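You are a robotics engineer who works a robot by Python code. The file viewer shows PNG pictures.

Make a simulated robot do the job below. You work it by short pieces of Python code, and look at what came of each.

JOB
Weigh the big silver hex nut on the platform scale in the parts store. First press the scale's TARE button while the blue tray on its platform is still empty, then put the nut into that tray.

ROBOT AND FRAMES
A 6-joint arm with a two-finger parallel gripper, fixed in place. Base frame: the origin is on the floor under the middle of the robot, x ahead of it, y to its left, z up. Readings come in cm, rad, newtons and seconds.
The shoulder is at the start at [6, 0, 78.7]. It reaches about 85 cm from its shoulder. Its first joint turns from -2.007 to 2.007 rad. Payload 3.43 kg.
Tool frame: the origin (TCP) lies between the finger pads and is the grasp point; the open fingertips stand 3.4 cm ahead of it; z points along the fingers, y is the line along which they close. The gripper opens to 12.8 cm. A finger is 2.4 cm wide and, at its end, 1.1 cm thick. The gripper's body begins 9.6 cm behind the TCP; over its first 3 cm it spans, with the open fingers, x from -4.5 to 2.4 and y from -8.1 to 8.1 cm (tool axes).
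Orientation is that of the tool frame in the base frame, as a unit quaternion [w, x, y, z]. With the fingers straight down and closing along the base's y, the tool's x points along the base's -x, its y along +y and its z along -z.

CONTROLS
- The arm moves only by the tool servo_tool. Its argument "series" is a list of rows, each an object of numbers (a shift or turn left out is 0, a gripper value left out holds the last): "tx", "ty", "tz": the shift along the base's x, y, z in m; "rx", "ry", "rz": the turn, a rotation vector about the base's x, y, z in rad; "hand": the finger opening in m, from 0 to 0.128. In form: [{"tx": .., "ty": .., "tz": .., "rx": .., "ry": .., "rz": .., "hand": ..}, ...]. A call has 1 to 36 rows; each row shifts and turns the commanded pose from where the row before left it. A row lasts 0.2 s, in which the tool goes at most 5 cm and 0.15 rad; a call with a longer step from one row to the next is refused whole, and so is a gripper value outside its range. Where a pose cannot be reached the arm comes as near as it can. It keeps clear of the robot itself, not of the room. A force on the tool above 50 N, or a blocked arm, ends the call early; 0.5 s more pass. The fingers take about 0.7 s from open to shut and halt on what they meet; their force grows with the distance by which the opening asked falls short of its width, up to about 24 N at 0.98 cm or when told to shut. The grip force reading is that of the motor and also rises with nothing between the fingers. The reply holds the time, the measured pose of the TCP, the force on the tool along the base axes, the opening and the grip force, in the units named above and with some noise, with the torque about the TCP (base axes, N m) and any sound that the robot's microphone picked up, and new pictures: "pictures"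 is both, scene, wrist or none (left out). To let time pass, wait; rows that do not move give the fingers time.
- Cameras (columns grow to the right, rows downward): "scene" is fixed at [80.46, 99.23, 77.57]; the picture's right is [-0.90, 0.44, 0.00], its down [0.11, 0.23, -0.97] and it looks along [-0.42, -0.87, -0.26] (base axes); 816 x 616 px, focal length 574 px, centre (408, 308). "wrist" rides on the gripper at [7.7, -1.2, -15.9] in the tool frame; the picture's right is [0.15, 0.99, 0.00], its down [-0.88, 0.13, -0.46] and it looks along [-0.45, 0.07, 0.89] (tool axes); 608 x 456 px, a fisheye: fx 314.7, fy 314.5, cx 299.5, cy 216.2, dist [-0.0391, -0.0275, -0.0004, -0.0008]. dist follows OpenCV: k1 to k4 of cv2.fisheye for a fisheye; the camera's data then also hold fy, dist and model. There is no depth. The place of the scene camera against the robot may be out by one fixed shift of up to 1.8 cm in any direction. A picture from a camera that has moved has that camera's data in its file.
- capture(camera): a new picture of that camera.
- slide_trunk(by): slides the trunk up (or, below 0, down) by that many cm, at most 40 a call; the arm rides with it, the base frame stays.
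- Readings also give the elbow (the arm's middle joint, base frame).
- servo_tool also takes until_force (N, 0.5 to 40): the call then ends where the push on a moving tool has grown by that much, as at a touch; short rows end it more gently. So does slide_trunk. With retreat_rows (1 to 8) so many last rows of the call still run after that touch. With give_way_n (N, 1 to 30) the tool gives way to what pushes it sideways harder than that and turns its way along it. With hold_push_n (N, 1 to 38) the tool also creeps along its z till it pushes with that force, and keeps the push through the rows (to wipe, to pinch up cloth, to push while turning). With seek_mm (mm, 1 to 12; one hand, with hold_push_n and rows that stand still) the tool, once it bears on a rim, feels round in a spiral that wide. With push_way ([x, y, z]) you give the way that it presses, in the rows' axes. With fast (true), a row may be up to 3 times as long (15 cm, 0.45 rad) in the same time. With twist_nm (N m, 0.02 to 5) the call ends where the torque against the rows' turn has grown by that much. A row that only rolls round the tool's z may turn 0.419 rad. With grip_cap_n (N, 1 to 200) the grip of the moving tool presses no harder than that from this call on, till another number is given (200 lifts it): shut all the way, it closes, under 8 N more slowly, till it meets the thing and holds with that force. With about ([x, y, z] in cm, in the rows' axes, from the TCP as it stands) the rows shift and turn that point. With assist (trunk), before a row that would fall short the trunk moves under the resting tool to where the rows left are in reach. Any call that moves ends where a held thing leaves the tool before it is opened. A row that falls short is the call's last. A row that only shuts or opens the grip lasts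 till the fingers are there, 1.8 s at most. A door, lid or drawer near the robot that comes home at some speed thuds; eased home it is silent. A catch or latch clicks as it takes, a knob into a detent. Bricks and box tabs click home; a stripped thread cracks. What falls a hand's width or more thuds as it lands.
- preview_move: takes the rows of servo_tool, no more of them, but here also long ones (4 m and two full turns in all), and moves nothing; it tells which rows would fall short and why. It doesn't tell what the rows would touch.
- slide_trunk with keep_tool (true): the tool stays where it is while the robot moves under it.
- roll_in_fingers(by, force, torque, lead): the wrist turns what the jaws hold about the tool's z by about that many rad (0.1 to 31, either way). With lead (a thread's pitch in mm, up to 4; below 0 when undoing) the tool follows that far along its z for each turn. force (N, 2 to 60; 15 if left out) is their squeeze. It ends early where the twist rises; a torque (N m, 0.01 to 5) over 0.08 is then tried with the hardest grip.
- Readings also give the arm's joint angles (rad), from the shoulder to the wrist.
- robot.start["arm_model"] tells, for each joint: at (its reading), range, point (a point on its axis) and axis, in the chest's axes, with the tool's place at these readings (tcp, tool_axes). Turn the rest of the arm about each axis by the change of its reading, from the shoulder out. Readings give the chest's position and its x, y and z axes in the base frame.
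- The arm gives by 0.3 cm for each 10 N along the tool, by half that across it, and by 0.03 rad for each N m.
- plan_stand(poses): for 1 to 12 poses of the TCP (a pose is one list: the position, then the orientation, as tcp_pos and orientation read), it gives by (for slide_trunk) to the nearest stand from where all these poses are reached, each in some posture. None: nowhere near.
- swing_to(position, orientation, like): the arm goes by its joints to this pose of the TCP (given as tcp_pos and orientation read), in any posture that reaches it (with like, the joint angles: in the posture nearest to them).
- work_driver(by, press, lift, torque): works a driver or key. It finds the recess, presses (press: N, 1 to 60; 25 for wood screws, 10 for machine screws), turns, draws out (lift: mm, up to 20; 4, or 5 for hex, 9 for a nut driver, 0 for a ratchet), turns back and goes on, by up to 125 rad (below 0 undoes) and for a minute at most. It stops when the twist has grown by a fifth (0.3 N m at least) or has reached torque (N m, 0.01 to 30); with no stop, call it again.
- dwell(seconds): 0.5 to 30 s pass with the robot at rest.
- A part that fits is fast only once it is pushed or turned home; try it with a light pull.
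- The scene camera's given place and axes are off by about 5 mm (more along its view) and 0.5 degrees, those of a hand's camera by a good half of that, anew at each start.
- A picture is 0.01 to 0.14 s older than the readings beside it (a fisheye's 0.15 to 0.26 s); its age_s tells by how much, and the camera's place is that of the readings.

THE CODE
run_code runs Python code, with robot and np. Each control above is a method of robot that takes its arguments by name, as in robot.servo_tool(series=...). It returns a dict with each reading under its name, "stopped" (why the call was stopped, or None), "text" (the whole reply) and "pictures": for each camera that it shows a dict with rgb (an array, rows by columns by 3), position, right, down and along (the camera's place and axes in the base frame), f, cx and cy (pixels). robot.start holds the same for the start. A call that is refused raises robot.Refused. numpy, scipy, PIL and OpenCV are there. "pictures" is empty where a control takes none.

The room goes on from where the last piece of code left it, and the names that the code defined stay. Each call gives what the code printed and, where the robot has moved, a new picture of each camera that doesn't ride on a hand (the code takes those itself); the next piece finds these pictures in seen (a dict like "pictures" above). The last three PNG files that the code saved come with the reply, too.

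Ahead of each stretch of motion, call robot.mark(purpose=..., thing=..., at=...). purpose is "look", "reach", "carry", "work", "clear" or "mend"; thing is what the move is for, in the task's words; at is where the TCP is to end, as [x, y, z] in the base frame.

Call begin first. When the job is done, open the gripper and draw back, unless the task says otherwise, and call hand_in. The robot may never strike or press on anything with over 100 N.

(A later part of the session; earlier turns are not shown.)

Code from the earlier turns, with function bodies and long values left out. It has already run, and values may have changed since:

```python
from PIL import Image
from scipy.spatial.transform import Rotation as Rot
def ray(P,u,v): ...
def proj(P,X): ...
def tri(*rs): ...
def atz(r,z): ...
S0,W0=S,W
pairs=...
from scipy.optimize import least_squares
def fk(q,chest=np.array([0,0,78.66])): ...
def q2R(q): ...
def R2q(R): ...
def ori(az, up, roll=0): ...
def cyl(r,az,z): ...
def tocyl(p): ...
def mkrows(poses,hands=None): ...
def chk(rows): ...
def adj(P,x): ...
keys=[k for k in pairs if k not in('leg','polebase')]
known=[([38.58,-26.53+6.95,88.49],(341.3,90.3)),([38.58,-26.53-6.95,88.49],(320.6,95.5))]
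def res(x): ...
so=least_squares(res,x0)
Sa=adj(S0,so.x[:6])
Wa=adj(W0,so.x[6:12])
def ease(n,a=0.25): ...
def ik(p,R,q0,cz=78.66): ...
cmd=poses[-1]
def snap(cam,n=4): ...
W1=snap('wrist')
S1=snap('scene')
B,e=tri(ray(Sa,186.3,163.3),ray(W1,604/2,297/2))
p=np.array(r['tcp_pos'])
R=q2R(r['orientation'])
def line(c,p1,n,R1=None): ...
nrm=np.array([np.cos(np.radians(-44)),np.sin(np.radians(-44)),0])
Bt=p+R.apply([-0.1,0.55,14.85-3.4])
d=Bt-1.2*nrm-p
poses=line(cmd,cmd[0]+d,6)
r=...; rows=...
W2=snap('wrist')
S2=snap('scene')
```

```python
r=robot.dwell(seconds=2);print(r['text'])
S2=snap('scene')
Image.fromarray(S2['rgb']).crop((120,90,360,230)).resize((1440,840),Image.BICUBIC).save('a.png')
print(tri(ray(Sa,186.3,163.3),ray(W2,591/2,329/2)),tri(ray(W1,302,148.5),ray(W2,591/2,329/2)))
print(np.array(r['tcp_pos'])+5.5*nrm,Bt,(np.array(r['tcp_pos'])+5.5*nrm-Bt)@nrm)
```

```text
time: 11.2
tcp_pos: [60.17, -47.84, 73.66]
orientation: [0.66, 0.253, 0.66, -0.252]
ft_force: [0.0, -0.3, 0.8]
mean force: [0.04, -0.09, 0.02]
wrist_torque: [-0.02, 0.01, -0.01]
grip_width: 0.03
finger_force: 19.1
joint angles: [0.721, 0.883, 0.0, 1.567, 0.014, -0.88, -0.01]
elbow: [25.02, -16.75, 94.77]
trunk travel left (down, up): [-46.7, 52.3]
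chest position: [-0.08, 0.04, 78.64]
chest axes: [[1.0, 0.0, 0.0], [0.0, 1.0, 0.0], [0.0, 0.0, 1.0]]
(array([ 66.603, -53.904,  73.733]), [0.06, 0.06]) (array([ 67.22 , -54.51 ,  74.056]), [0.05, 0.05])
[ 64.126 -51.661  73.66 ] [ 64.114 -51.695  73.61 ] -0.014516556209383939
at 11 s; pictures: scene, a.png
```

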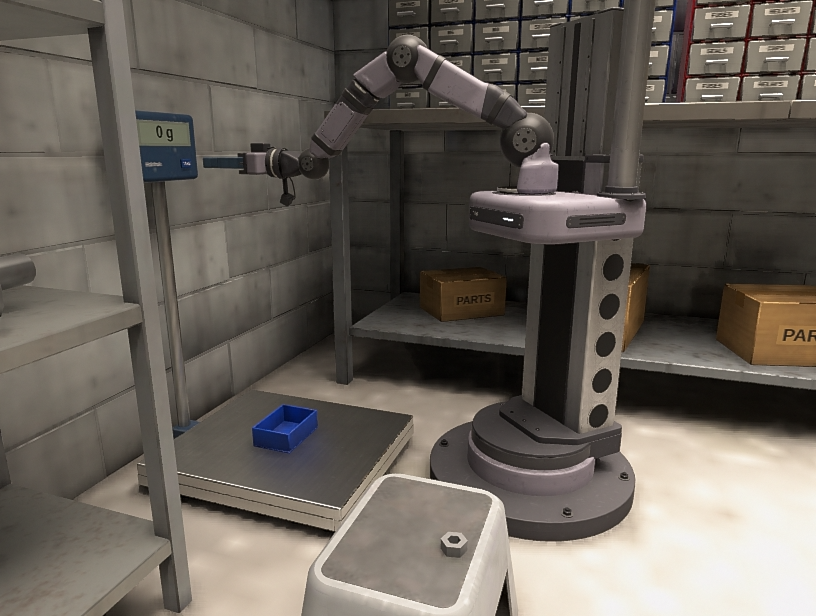

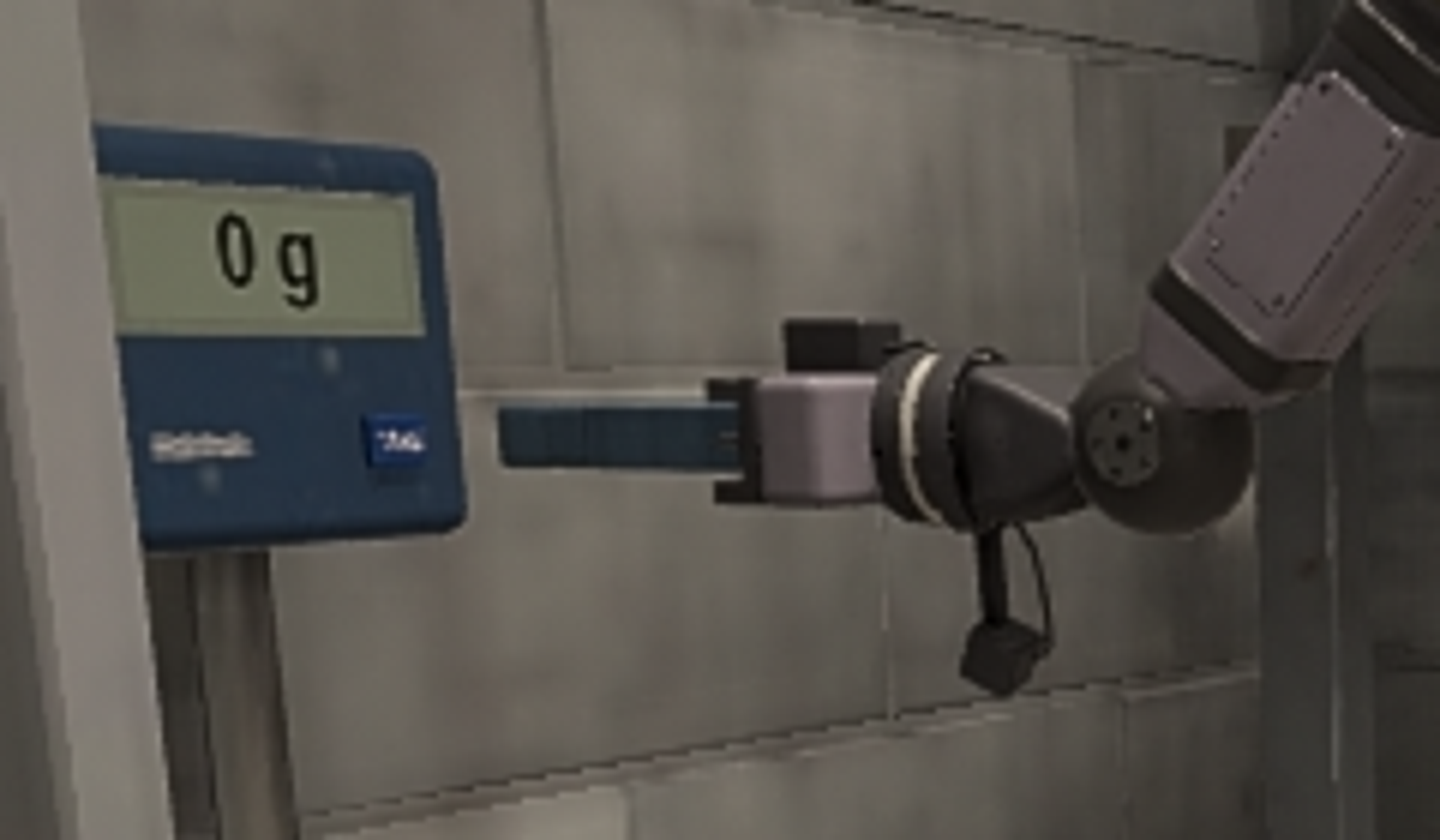

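```python
Image.fromarray(S2['rgb']).crop((430,520,480,565)).resize((1000,900),Image.BICUBIC).save('a.png')
cs=np.array([atz(ray(Sa,230+u/4,380+v/4),23.65) for u,v in[(842,637),(876,605),(928,607),(951,641),(921,670),(865,667)]]);c=cs.mean(0);print(c)
for k in cs: print(np.linalg.norm(k-c),np.degrees(np.arctan2(*(k-c)[1::-1]))%60)
print(tocyl(c))
T=so.x[12:].reshape(-1,3)[5:9];print(T.mean(0),tocyl(T.mean(0)))
for i in range(4): d=T[(i+1)%4]-T[i];print(np.linalg.norm(d),np.degrees(np.arctan2(d[1],d[0])))
```

```text
[44.768 39.129 23.65 ]
1.9437114139243439 33.34599645846477
1.895246764492543 23.377909953511136
2.0798615858382083 27.658141635752884
1.8870943954260713 28.123247638182136
1.857911785716424 25.899450331501626
1.993275820686568 25.888210956546832
(np.float64(55.08209482128534), np.float64(0.7900261336172197), np.float64(23.650000000000002))
[ 51.72  -30.444  13.001] (np.float64(54.928346671691905), np.float64(-0.58745869684732), np.float64(13.001143749389382))
13.649672362822486 -136.3960603749293
9.999858975996613 -44.09455534101552
13.820989951403194 45.03145778455271
9.666829901017227 136.98092257647536
at 11 s; pictures: a.png
```

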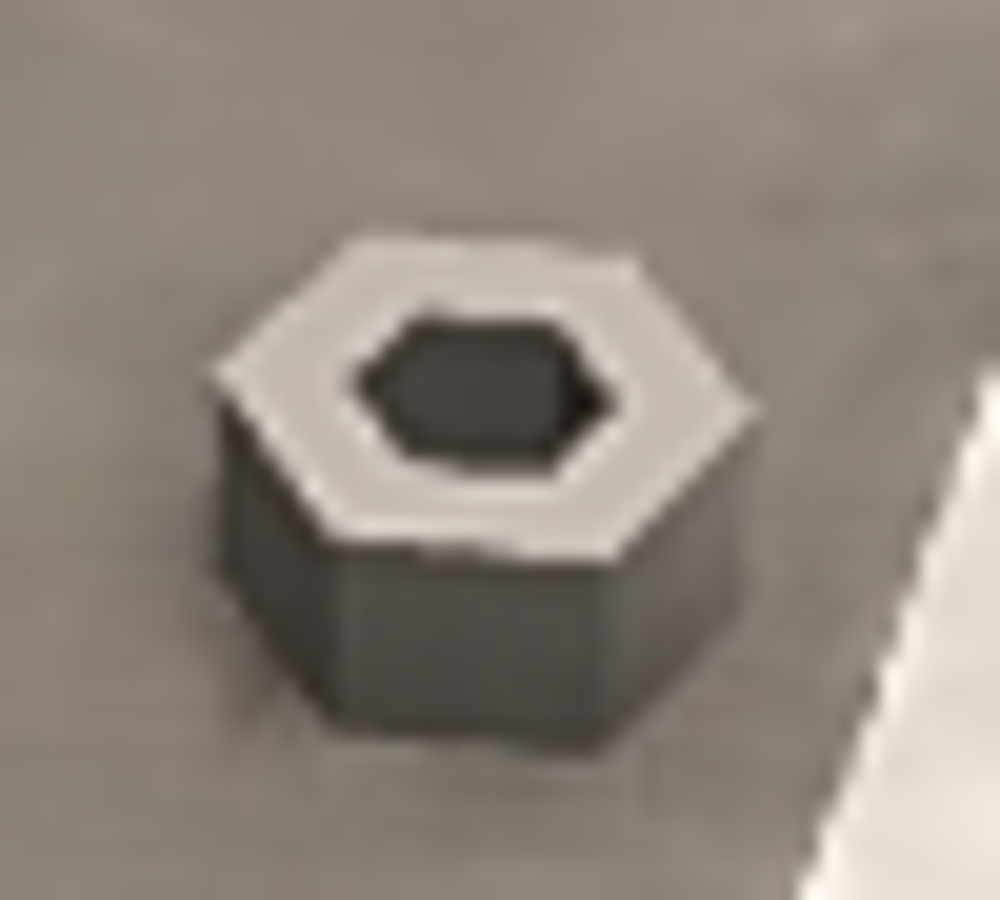

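```python
p0=np.array(r['tcp_pos']);R0=q2R(r['orientation']);r0,az0,z0=tocyl(p0)
r1,az1,_=tocyl(c);z1=65.0;roll1=az1-np.radians(27.3)
n=28;ss=ease(n,0.2)
def sm(t): t=np.clip(t,0,1);return t*t*(3-2*t)
err=(R0*ori(az0,np.pi/2).inv()).as_rotvec()
poses=[]
for s in ss:
    a=1-(1-min(1,s/0.6))**2     # draw in first
    b=0.35*s+0.65*s**1.5
    u=min(1,s/0.85)
    az=az0+(az1-az0)*b
    poses.append((cyl(r0+(r1-r0)*a,az,z0+(z1-z0)*s),Rot.from_rotvec(err*max(0,1-s/0.15))*ori(az,np.pi/2*(1-u),roll1*s)))
rows=mkrows(poses,[None if i<8 else min(0.064,0.016*(i-7)) for i in range(n)]);chk(rows)
print(robot.preview_move(series=rows)['text'])
q=r['joint angles']
for p,R in poses:
    q,cc=ik(p,R,q);tip=p+R.apply([0,0,3.4]);print(p,q,round(cc,3),round(np.hypot(tip[0]-81,tip[1]-6),1))
print(poses[-1][1].apply([0,1,0]))
```

```text
28 rows; max step 0.04627968962846624 0.10694327671234417
every row is in reach
[ 60.17 -47.84  73.66] [ 0.72   0.883  0.     1.568  0.015 -0.88  -0.008] 0.0 59.0
[ 60.112 -47.562  73.626] [ 0.717  0.874  0.     1.581  0.014 -0.876 -0.007] 0.0 58.8
[ 59.984 -46.685  73.522] [ 0.71   0.847  0.     1.618  0.013 -0.864 -0.002] 0.0 57.9
[ 59.853 -45.155  73.35 ] [ 0.695  0.804  0.     1.674  0.011 -0.841  0.005] 0.0 56.5
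[ 59.773 -42.942  73.108] [ 0.672  0.748  0.     1.744  0.009 -0.803  0.015] 0.0 54.3
[ 59.781 -40.027  72.798] [ 0.638  0.68   0.     1.819  0.005 -0.744  0.028] 0.0 51.5
[ 59.894 -36.409  72.419] [ 0.594  0.606  0.     1.89   0.001 -0.66   0.044] 0.0 47.9
[ 60.076 -32.693  72.033] [ 0.544  0.539  0.     1.943 -0.    -0.563  0.059] 0.0 44.3
[ 60.291 -28.958  71.647] [ 0.49   0.481  0.     1.976 -0.    -0.457  0.073] 0.0 40.6
[ 60.514 -25.212  71.261] [ 0.433  0.434  0.     1.992 -0.    -0.343  0.087] 0.0 37.0
[ 60.727 -21.452  70.874] [ 0.374  0.398  0.     1.992 -0.    -0.225  0.101] 0.0 33.5
[ 60.917 -17.675  70.488] [ 0.311  0.374  0.     1.976 -0.001 -0.103  0.116] 0.0 30.1
[ 61.07  -13.872  70.102] [0.247 0.363 0.    1.946 0.004 0.021 0.124] 0.0 27.0
[ 61.176 -10.032  69.716] [0.18  0.364 0.    1.902 0.001 0.146 0.142] 0.0 24.1
[61.219 -6.141 69.33 ] [0.111 0.378 0.    1.844 0.    0.272 0.156] 0.0 21.6
[61.185 -2.187 68.944] [0.04  0.405 0.    1.773 0.    0.399 0.17 ] 0.0 19.8
[61.057  1.848 68.558] [-0.033  0.445  0.     1.687  0.     0.527  0.184] 0.0 18.8
[60.758  5.971 68.172] [-0.109  0.495  0.     1.589  0.     0.658  0.198] 0.0 18.9
[60.137 10.16  67.786] [-0.185  0.554  0.     1.482  0.     0.789  0.212] 0.0 20.3
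[59.171 14.384 67.399] [-0.264  0.62   0.     1.366  0.     0.921  0.226] 0.0 22.7
[57.844 18.608 67.013] [-0.345  0.694  0.     1.238  0.     1.057  0.24 ] 0.0 26.0
[56.143 22.796 66.627] [-0.427  0.779  0.     1.094  0.     1.199  0.254] 0.0 29.9
[54.062 26.909 66.241] [-0.51   0.863  0.     0.954  0.     1.325  0.268] 0.0 34.1
[51.642 30.836 65.862] [-0.594  0.865  0.     0.961  0.     1.315  0.282] 0.0 38.5
[49.385 33.937 65.552] [-0.664  0.868  0.     0.968  0.     1.306  0.293] 0.0 42.2
[47.46  36.265 65.31 ] [-0.719  0.869  0.     0.972  0.     1.3    0.302] 0.0 45.2
[45.994 37.875 65.138] [-0.758  0.871  0.     0.976  0.     1.295  0.308] 0.0 47.3
[45.079 38.818 65.034] [-0.782  0.872  0.     0.978  0.     1.292  0.312] 0.0 48.7
[44.768 39.129 65.   ] [-0.79   0.872  0.     0.978  0.     1.291  0.313] 0.0 49.1
[-0.459  0.889  0.   ]
at 11 s; pictures: scene
```

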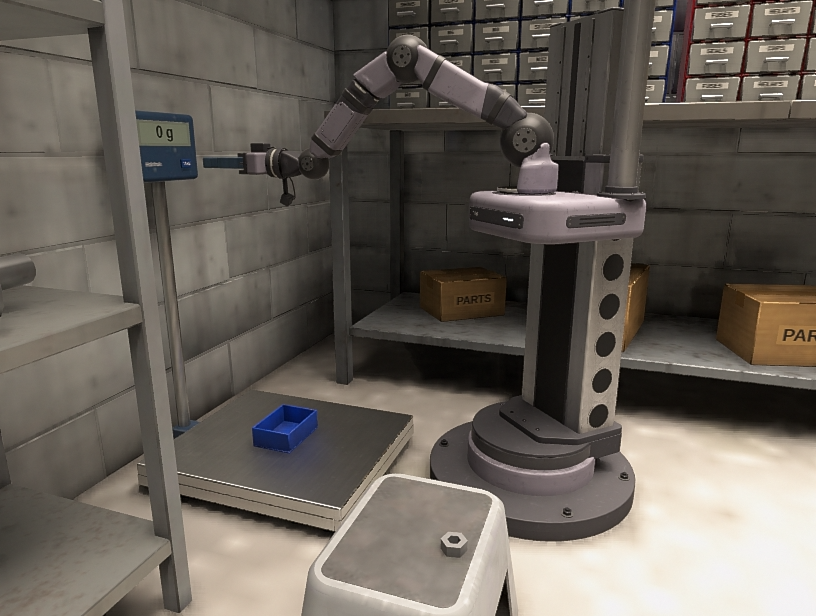

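```python
robot.mark(purpose='reach',thing='the big silver hex nut',at=[float(c[0]),float(c[1]),35.0])
r=robot.servo_tool(series=rows);print(r['text'])
if not r['stopped'] and np.linalg.norm(np.array(r['tcp_pos'])-poses[-1][0])<1:
    r=robot.slide_trunk(by=-30);print(r['text'])
W3=snap('wrist');S3=snap('scene')
Image.fromarray(W3['rgb']).resize((1216,912),Image.LANCZOS).save('w.png')
print(2*proj(W3,c))
```

```text
time: 14.4
tcp_pos: [60.95, -14.27, 70.11]
orientation: [0.402, 0.175, 0.898, -0.028]
ft_force: [0.3, -0.5, 0.4]
wrist_torque: [0.02, 0.0, -0.03]
grip_width: 6.35
finger_force: 0.0
joint angles: [0.253, 0.36, 0.0, 1.963, 0.223, -0.01, -0.094]
elbow: [19.33, -3.36, 105.44]
out of reach, approached as far as the arm can: row 12 (row 12: the arm can't take that pose from this posture; short by 0.7 cm and 0.017 rad)
joints allow a turn about the tool's z of: [5.585, -3.84]
trunk travel left (down, up): [-46.7, 52.3]
chest position: [-0.08, 0.04, 78.64]
chest axes: [[1.0, 0.0, 0.0], [0.0, 1.0, -0.0001], [0.0, 0.0001, 1.0]]
[1076.604  -79.002]
at 14 s; pictures: scene, w.png
```

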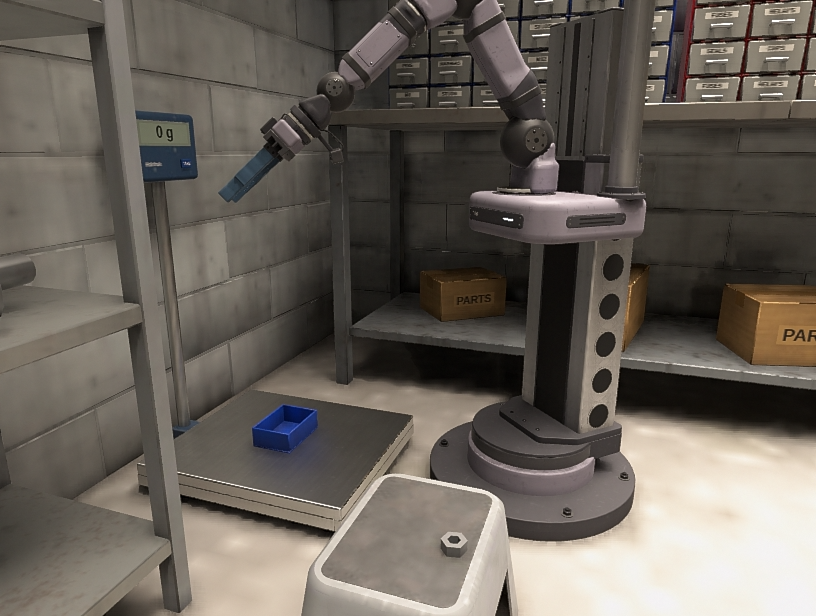

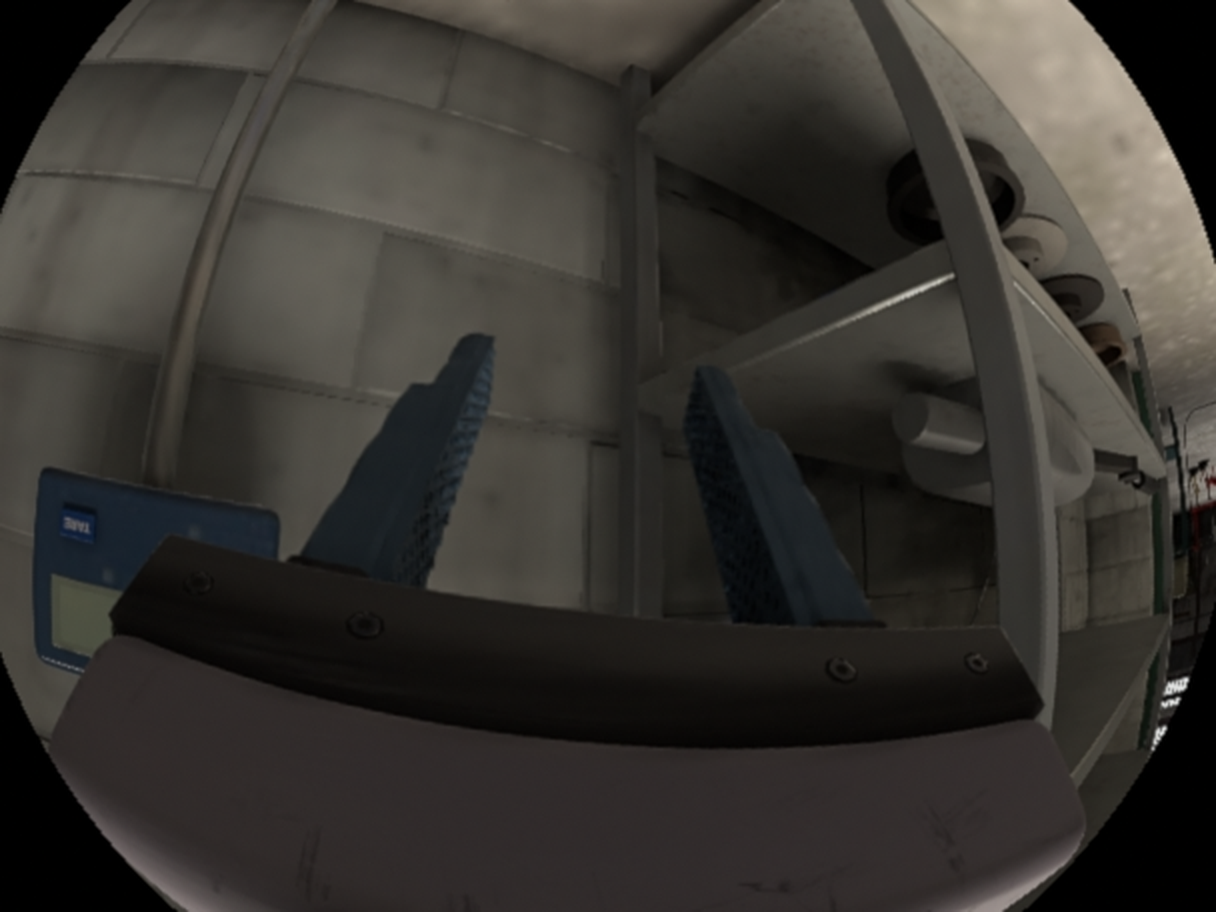

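```python
qa=np.array(r['joint angles']);qb=q.copy();print(qb)
for s in np.linspace(0,1,11):
    p,R=fk(qa+(qb-qa)*s);tip=p+R.apply([0,0,3.4]);print(p,round(np.hypot(tip[0]-81,tip[1]-6),1))
print(tri(ray(Sa,138,304),ray(W3,975/2,268/2)))
print(tri(ray(Sa,178,609),ray(Wa,733/2,428/2)))
```

```text
[-0.79   0.872  0.     0.978  0.     1.291  0.313]
[ 60.927 -14.257  70.102] 27.3
[62.95  -7.924 69.122] 21.2
[63.999 -1.471 68.22 ] 16.6
[64.105  4.937 67.407] 15.1
[63.32  11.157 66.691] 17.1
[61.721 17.064 66.084] 21.5
[59.394 22.556 65.596] 26.8
[56.438 27.555 65.236] 32.5
[52.951 32.005 65.012] 38.2
[49.031 35.87  64.932] 43.8
[44.768 39.129 65.   ] 49.1
(array([80.993,  7.143, 54.566]), [0.07, 0.07])
(array([80.936,  6.645, -0.705]), [0.09, 0.09])
at 14 s; pictures: none, as the robot has not moved
```

```python
robot.mark(purpose='reach',thing='the big silver hex nut',at=[float(c[0]),float(c[1]),35.0])
r=robot.swing_to(position=[float(v) for v in poses[-1][0]],orientation=R2q(poses[-1][1]),like=[float(v) for v in qb]);print(r['text'])
if not r['stopped'] and np.linalg.norm(np.array(r['tcp_pos'])-poses[-1][0])<1:
    r=robot.slide_trunk(by=-30);print(r['text'])
W3=snap('wrist');S3=snap('scene')
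Image.fromarray(W3['rgb']).resize((1216,912),Image.LANCZOS).save('w.png')
u,v=proj(W3,c).astype(int);print(u,v)
Image.fromarray(W3['rgb']).crop((u-40,v-40,u+40,v+40)).resize((960,960),Image.BICUBIC).save('a.png')
Image.fromarray(S3['rgb']).crop((390,420,530,580)).resize((980,1120),Image.BICUBIC).save('b.png')
```

```text
time: 17.1
tcp_pos: [44.78, 39.24, 65.01]
orientation: [0.001, -0.236, 0.972, 0.001]
ft_force: [0.9, 0.2, 0.2]
wrist_torque: [0.0, 0.05, 0.0]
grip_width: 6.35
finger_force: 0.0
joint angles: [-0.791, 0.871, 0.0, 0.977, 0.0, 1.29, 0.314]
elbow: [23.64, 17.92, 95.08]
trunk travel left (down, up): [-46.7, 52.3]
chest position: [-0.08, 0.04, 78.64]
chest axes: [[1.0, 0.0001, 0.0], [-0.0001, 1.0, 0.0], [0.0, 0.0, 1.0]]
time: 21.1
tcp_pos: [44.76, 39.09, 35.13]
orientation: [0.0, -0.235, 0.972, 0.002]
ft_force: [0.1, -0.7, -0.7]
wrist_torque: [-0.01, 0.01, -0.02]
grip_width: 6.35
finger_force: 0.0
joint angles: [-0.789, 0.869, 0.0, 0.981, 0.002, 1.288, 0.312]
elbow: [23.52, 17.41, 65.16]
trunk travel left (down, up): [-16.7, 82.3]
chest position: [-0.0, -0.01, 48.79]
chest axes: [[1.0, 0.0, 0.0], [0.0, 1.0, 0.0], [0.0, 0.0, 1.0]]
298 153
at 21 s; pictures: scene, w.png, a.png, b.png
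```

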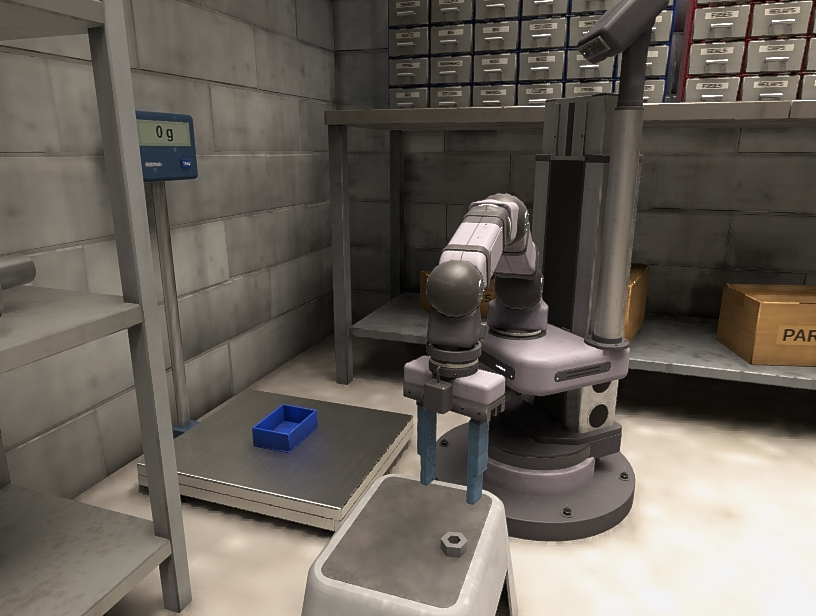

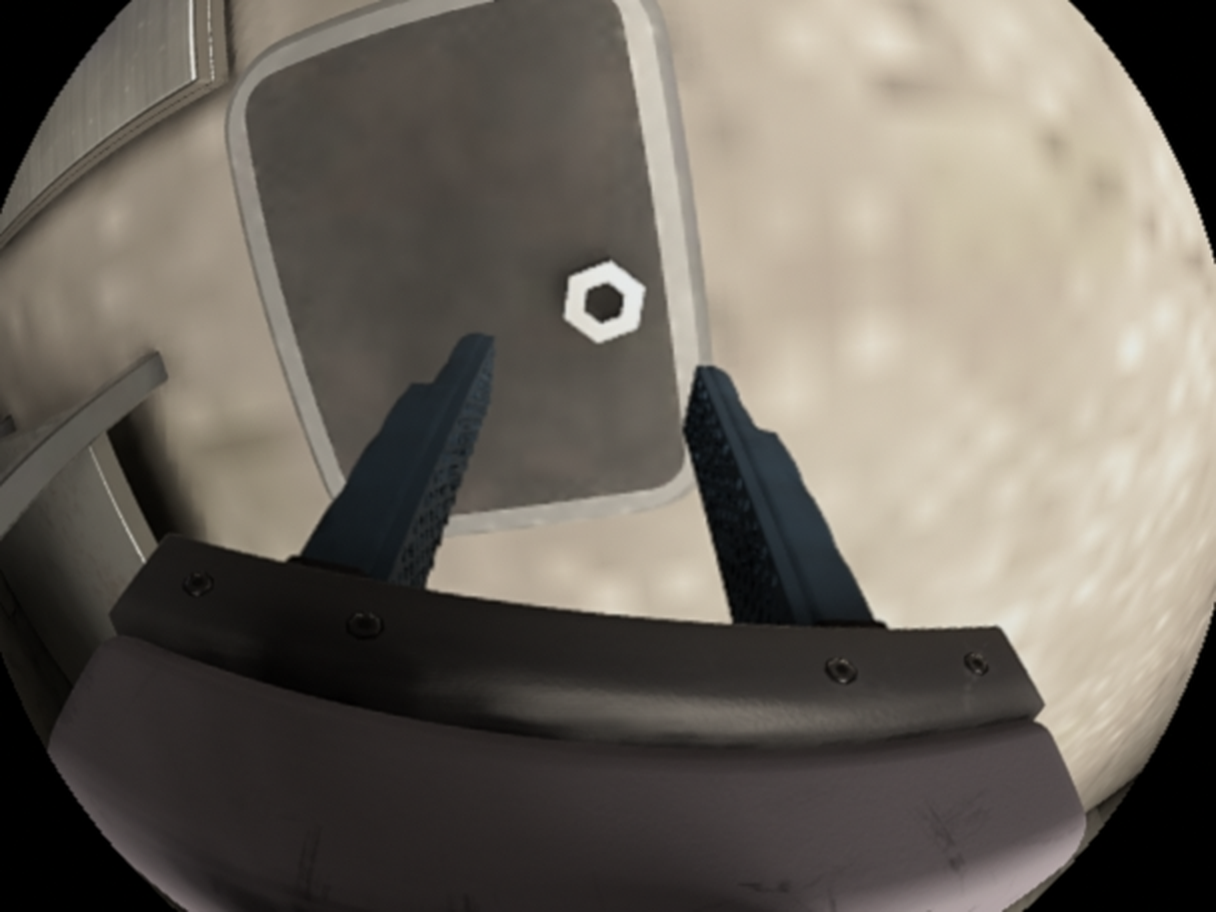

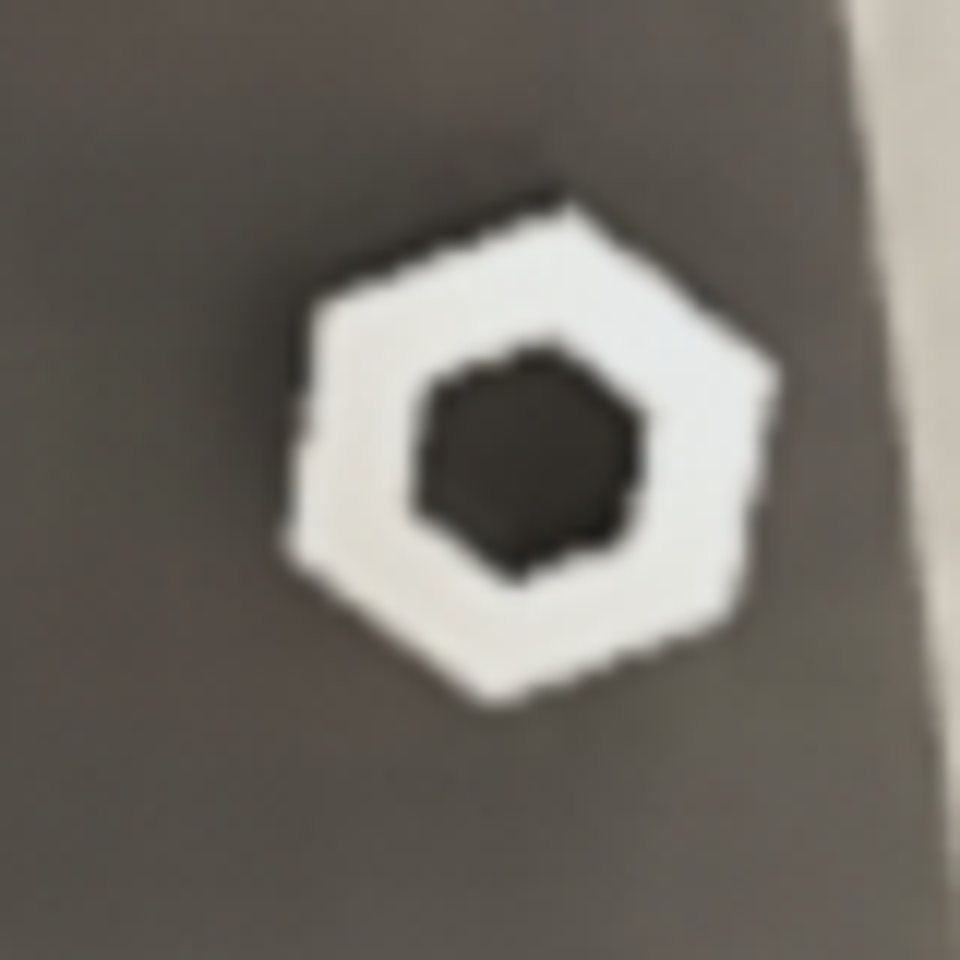

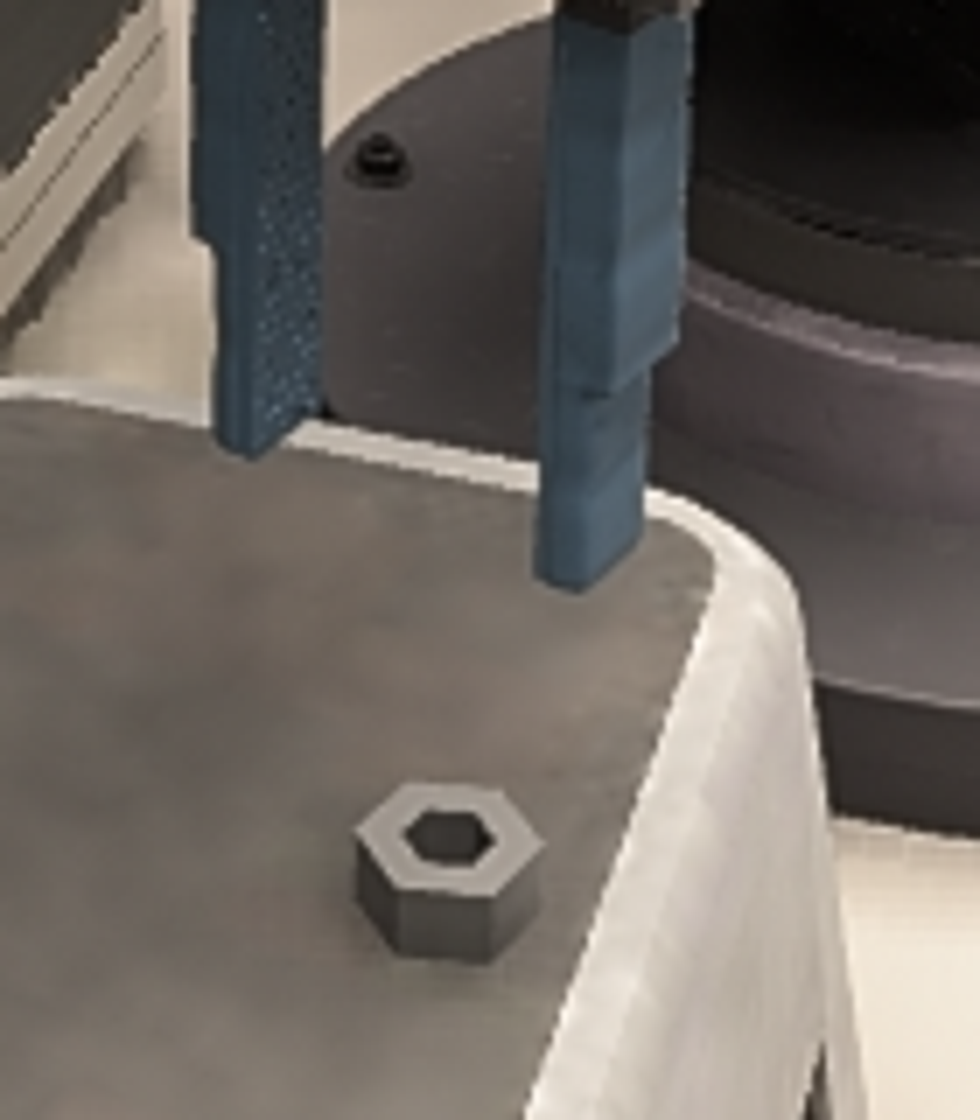

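```python
p3=np.array(r['tcp_pos']);R3=q2R(r['orientation'])
def adjw(P,x):
    M=np.array([P['right'],P['down'],P['along']]).T
    return adj(P,np.r_[M@x[:3],M@x[3:6]])
obs={k:[('S',pairs[k][0]),(W0,pairs[k][1])] for k in keys}
obs['nut']=[('S',(454.25,539.7)),(W0,(494.5,163)),(W3,(258+530/12,113+457/12))]
obs['key']=[('S',(186.3,163.3)),(W1,(302,148.5)),(W2,(295.5,164.5))]
obs['plat_near'].append((W3,(196/2,79/2)))
ks=list(obs)
p1=np.array([55.23,-44.45,73.51]);R1=q2R([0.66,0.253,0.66,-0.253])
known2=known+[(p3+R3.apply([0,-3.6,3.4]),(390+266/7,420+432/7)),(p3+R3.apply([0,3.6,3.4]),(390+588/7,420+563/7)),(p1+R1.apply([0,0.9,3.4]),(120+638/6,90+441/6))]
def res2(x):
    Sb=adj(S0,x[:6]);e=[]
    for i,k in enumerate(ks):
        X=x[12+3*i:15+3*i]
        for P,uv in obs[k]: e+=list((proj(Sb if isinstance(P,str) else adjw(P,x[6:12]),X)-uv)/0.8)
    for X,uv in known2: e+=list((proj(Sb,X)-uv)/0.8)
    Wb=adjw(W3,x[6:12])
    for t,uv in[([1.1,-3.18,3.4],(492,336)),([1.1,3.18,3.4],(698,366)),([-1.1,3.18,3.4],(684,430))]: e+=list((proj(Wb,p3+R3.apply(t))-np.array(uv)/2)/1.5)
    e+=list(x[:3]/1.1)+list(x[3:6]/0.007)+list(x[6:9]/0.3)+list(x[9:12]/0.005)
    return e
x0=np.r_[so.x[:6],np.zeros(6),so.x[12:],B]
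s2=least_squares(res2,x0);print(s2.cost,s2.x[:12]);PT={k:s2.x[12+3*i:15+3*i] for i,k in enumerate(ks)}
for k in PT:print(k,PT[k])
Sb=adj(S0,s2.x[:6]);Wb=adjw(W3,s2.x[6:12]);N=PT['nut']
cs=np.array([atz(ray(Wb,258+u/12,113+v/12),N[2]) for u,v in[(570,200),(780,365),(737,615),(490,710),(284,550),(315,303)]]);cc=cs.mean(0)
for k in cs: print(np.linalg.norm(k-cc),np.degrees(np.arctan2(*(k-cc)[1::-1]))%60)
top=atz(ray(Sb,430+612/20,520+560/20),N[2])
for h in(1.6,1.8,2.0,2.2):print(h,(proj(Sb,top-[0,0,h])-[430,520])*20)
print(R3.inv().apply(N-p3))
```

```text
13.813742662911283 [-0.255 -0.273 -0.963  0.007  0.003  0.007  0.052 -0.261  0.19   0.006
  0.006 -0.001]
nut [43.99  39.184 23.716]
plat_near [48.969  3.573  7.845]
plat_robot [ 17.813 -27.519   8.132]
plat_far [ 53.73  -63.315   8.042]
plat_left [ 84.668 -32.212   7.956]
tray_near [ 52.492 -22.097  12.784]
tray_robot [ 42.665 -31.505  12.977]
tray_far [ 49.86  -38.416  13.02 ]
tray_left [ 59.575 -28.645  12.965]
bolt [ 6.098 20.684  5.311]
bolt2 [ 14.898 -15.404   5.524]
key [ 66.579 -53.766  73.357]
1.9777511126888017 27.47511424264829
1.9642951959548356 27.436228777673023
1.9669713795557253 27.78371266729141
1.987210371180793 27.375496881638043
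1.9430039156723569 26.7962076491888
1.9608396504531629 28.35404175742147
1.6 [604.357 757.397]
1.8 [603.506 781.854]
2.0 [602.655 806.278]
2.2 [601.805 830.67 ]
[ 0.653  0.391 11.415]
at 21 s; pictures: none, as the robot has not moved
```

```python
G=np.array([N[0],N[1],25.85])
robot.mark(purpose='reach',thing='the big silver hex nut',at=[float(v) for v in G])
rows=mkrows(line((p3,R3),G,7));chk(rows)
r=robot.servo_tool(series=rows);print(r['text'])
if not r['stopped'] and np.linalg.norm(r['ft_force'])<3 and np.linalg.norm(np.array(r['tcp_pos'])-G)<0.5:
    r=robot.servo_tool(series=[dict(hand=0.02)]);print(r['text'])
W4=snap('wrist');S4=snap('scene')
Image.fromarray(W4['rgb']).resize((1216,912),Image.LANCZOS).save('w.png')
Image.fromarray(S4['rgb']).crop((390,440,530,600)).resize((980,1120),Image.BICUBIC).save('b.png')
```

```text
7 rows; max step 0.017618033916240675 0.0
time: 22.9
tcp_pos: [43.74, 39.18, 25.58]
orientation: [0.0, -0.235, 0.972, 0.001]
ft_force: [0.4, 0.4, -0.3]
wrist_torque: [0.02, 0.01, 0.02]
grip_width: 6.35
finger_force: 0.0
joint angles: [-0.803, 0.965, 0.0, 1.129, 0.002, 1.047, 0.325]
elbow: [24.45, 19.17, 62.66]
joints allow a turn about the tool's z of: [2.618, -3.316]
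trunk travel left (down, up): [-16.7, 82.3]
chest position: [-0.0, -0.01, 48.79]
chest axes: [[1.0, 0.0, 0.0], [0.0, 1.0, 0.0], [0.0, 0.0, 1.0]]
time: 23.7
tcp_pos: [43.74, 39.18, 25.59]
orientation: [0.0, -0.235, 0.972, 0.001]
ft_force: [-0.3, 1.1, -0.3]
mean force: [0.33, 0.1, 0.05]
wrist_torque: [0.0, -0.01, -0.01]
grip_width: 3.28
finger_force: 24.3
joint angles: [-0.803, 0.965, 0.0, 1.129, 0.002, 1.045, 0.325]
elbow: [24.13, 19.0, 62.87]
joints allow a turn about the tool's z of: [2.618, -3.316]
trunk travel left (down, up): [-16.7, 82.3]
chest position: [-0.0, -0.01, 48.79]
chest axes: [[1.0, 0.0, 0.0], [0.0, 1.0, 0.0], [0.0, 0.0, 1.0]]
at 24 s; pictures: scene, w.png, b.png
```

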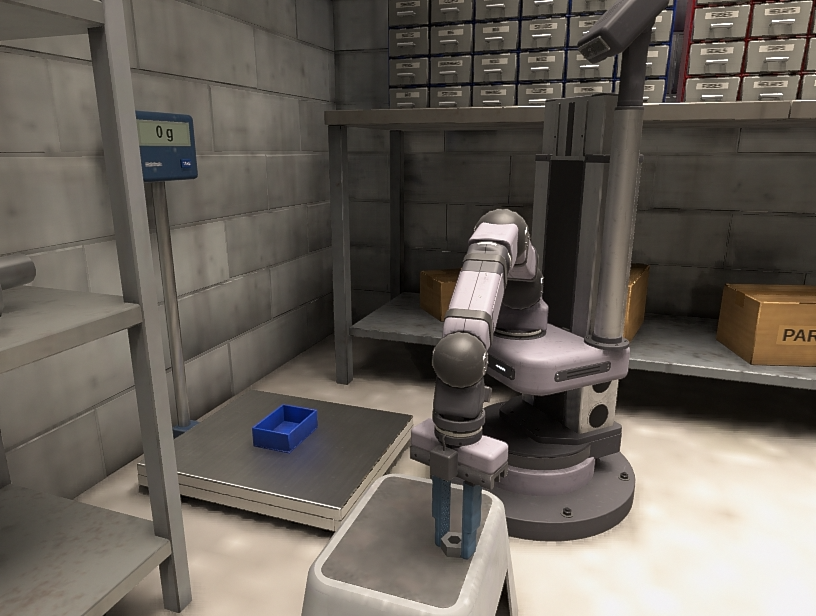

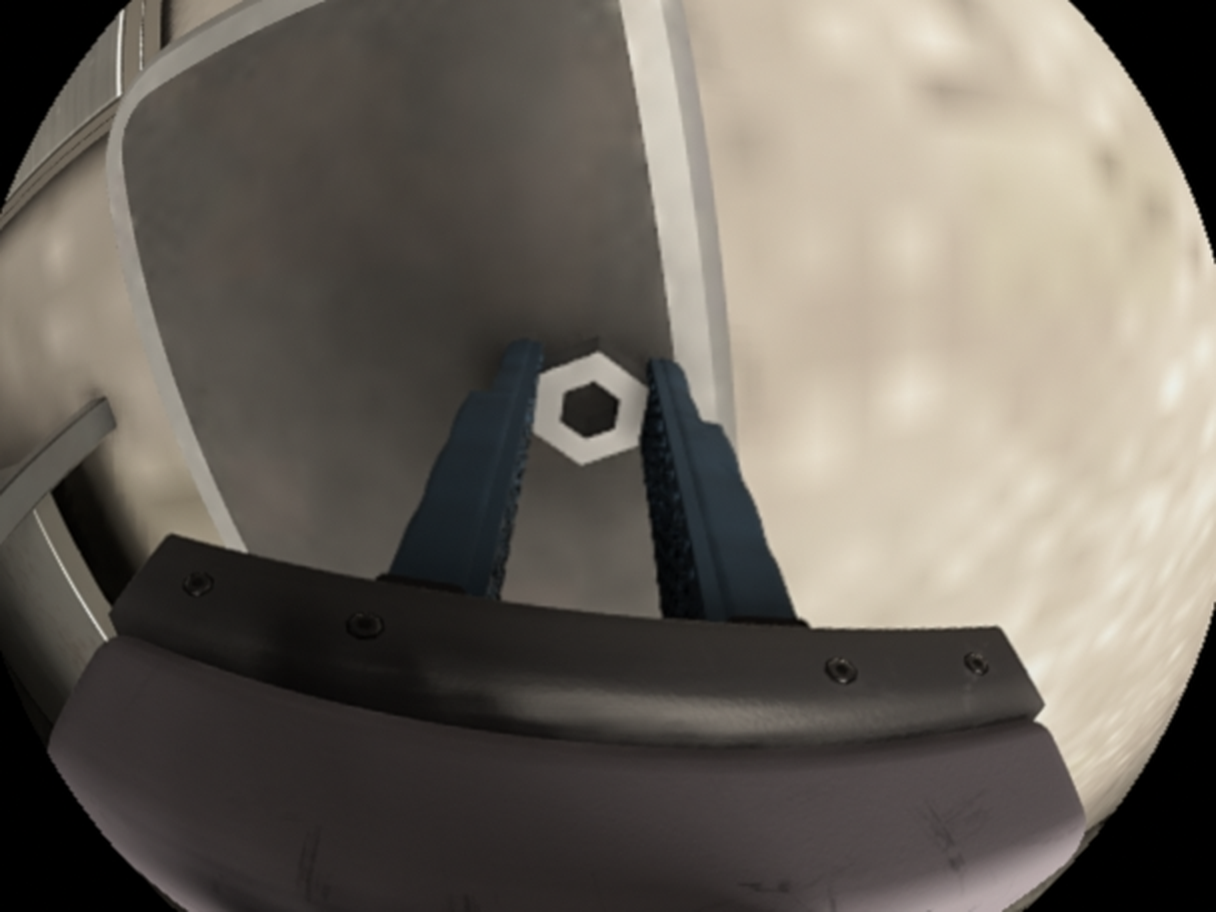

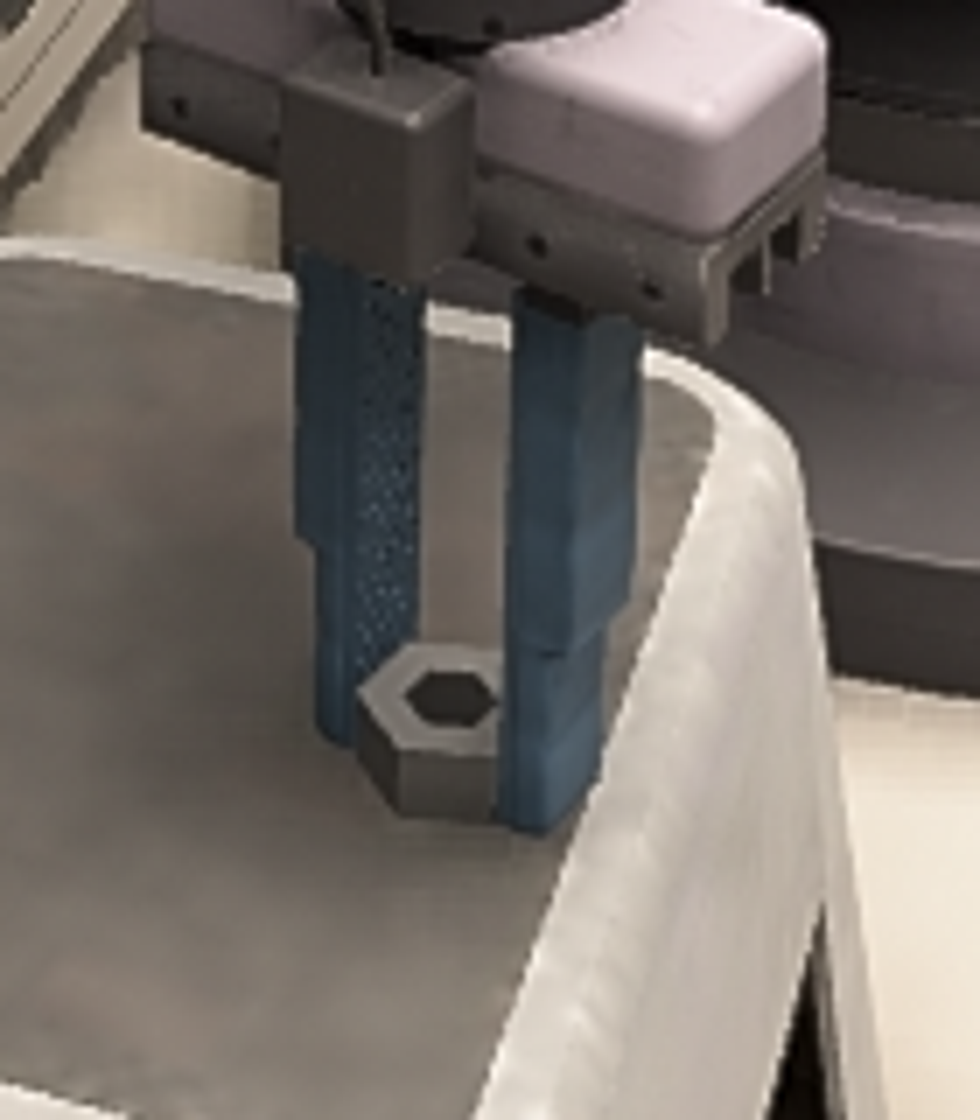

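```python
from scipy.interpolate import BSpline
TC=np.mean([PT[k] for k in PT if k.startswith('tray')],0);print(TC)
pa=np.array(r['tcp_pos']);Ra=q2R(r['orientation']);pe=np.array([TC[0]+0.1,TC[1],13.0]);Re=ori(np.radians(-45),0)
def xy(f,z): return np.r_[pa[:2]+(pe[:2]-pa[:2])*f,z]
cp=np.array([pa,xy(0,29),xy(0.03,33),xy(0.3,33),xy(0.7,31),xy(0.99,27),xy(1,20),xy(1,16),pe])
sp=BSpline(np.r_[0,0,0,np.linspace(0,1,len(cp)-2),1,1,1],cp,3);P_=sp(np.linspace(0,1,2000))
L=np.r_[0,np.cumsum(np.linalg.norm(np.diff(P_,axis=0),axis=1))]
rv=(Re*Ra.inv()).as_rotvec();poses=[]
for s in ease(32,0.35):
    p=np.array([np.interp(s*L[-1],L,P_[:,i]) for i in range(3)]);f=(p[1]-pa[1])/(pe[1]-pa[1])
    poses.append((p,Rot.from_rotvec(rv*f)*Ra))
rows=mkrows(poses);chk(rows);print(np.array([p for p,_ in poses]))
print(robot.preview_move(series=rows+[dict(tz=-0.02)])['text'])
```

```text
[ 51.148 -30.166  12.937]
32 rows; max step 0.04113820937436983 0.07425876822451301
[[ 43.74   39.18   25.59 ]
 [ 43.74   39.179  25.774]
 [ 43.742  39.162  26.324]
 [ 43.751  39.078  27.238]
 [ 43.782  38.794  28.49 ]
 [ 43.865  38.027  29.942]
 [ 44.031  36.489  31.22 ]
 [ 44.271  34.273  32.06 ]
 [ 44.563  31.579  32.541]
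 [ 44.898  28.485  32.787]
 [ 45.273  25.017  32.866]
 [ 45.689  21.183  32.818]
 [ 46.131  17.096  32.676]
 [ 46.573  13.01   32.479]
 [ 47.015   8.928  32.235]
 [ 47.457   4.848  31.945]
 [ 47.898   0.772  31.607]
 [ 48.339  -3.299  31.214]
 [ 48.779  -7.364  30.756]
 [ 49.218 -11.419  30.218]
 [ 49.656 -15.457  29.569]
 [ 50.09  -19.466  28.757]
 [ 50.49  -23.166  27.749]
 [ 50.837 -26.371  26.427]
 [ 51.097 -28.773  24.484]
 [ 51.215 -29.862  21.986]
 [ 51.239 -30.078  19.61 ]
 [ 51.245 -30.141  17.591]
 [ 51.247 -30.16   15.938]
 [ 51.248 -30.165  14.653]
 [ 51.248 -30.166  13.735]
 [ 51.248 -30.166  13.184]
 [ 51.248 -30.166  13.   ]]
every row is in reach
at 24 s; pictures: scene
```

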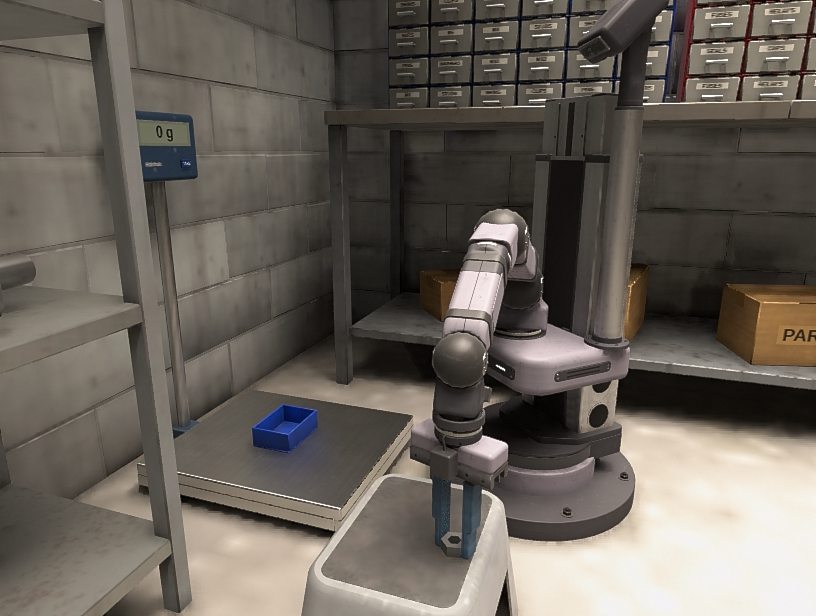

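```python
robot.mark(purpose='carry',thing='the big silver hex nut',at=[float(pe[0]),float(pe[1]),11.9])
r=robot.servo_tool(series=rows);print(r['text'])
W5=snap('wrist');S5=snap('scene')
Image.fromarray(W5['rgb']).resize((1216,912),Image.LANCZOS).save('w.png')
Image.fromarray(S5['rgb']).crop((220,340,360,470)).resize((980,910),Image.BICUBIC).save('b.png')
```

```text
time: 30.4
tcp_pos: [51.37, -30.07, 13.23]
orientation: [0.001, 0.382, 0.924, -0.001]
ft_force: [-0.2, -0.2, -1.3]
wrist_torque: [0.0, 0.01, 0.01]
grip_width: 3.28
finger_force: 23.9
joint angles: [0.585, 1.23, 0.0, 1.051, -0.003, 0.86, 0.201]
elbow: [30.36, -16.31, 55.38]
joints allow a turn about the tool's z of: [2.793, -3.142]
trunk travel left (down, up): [-16.7, 82.3]
chest position: [-0.0, -0.01, 48.79]
chest axes: [[1.0, 0.0, -0.0001], [0.0, 1.0, 0.0001], [0.0001, -0.0001, 1.0]]
at 30 s; pictures: scene, w.png, b.png
```

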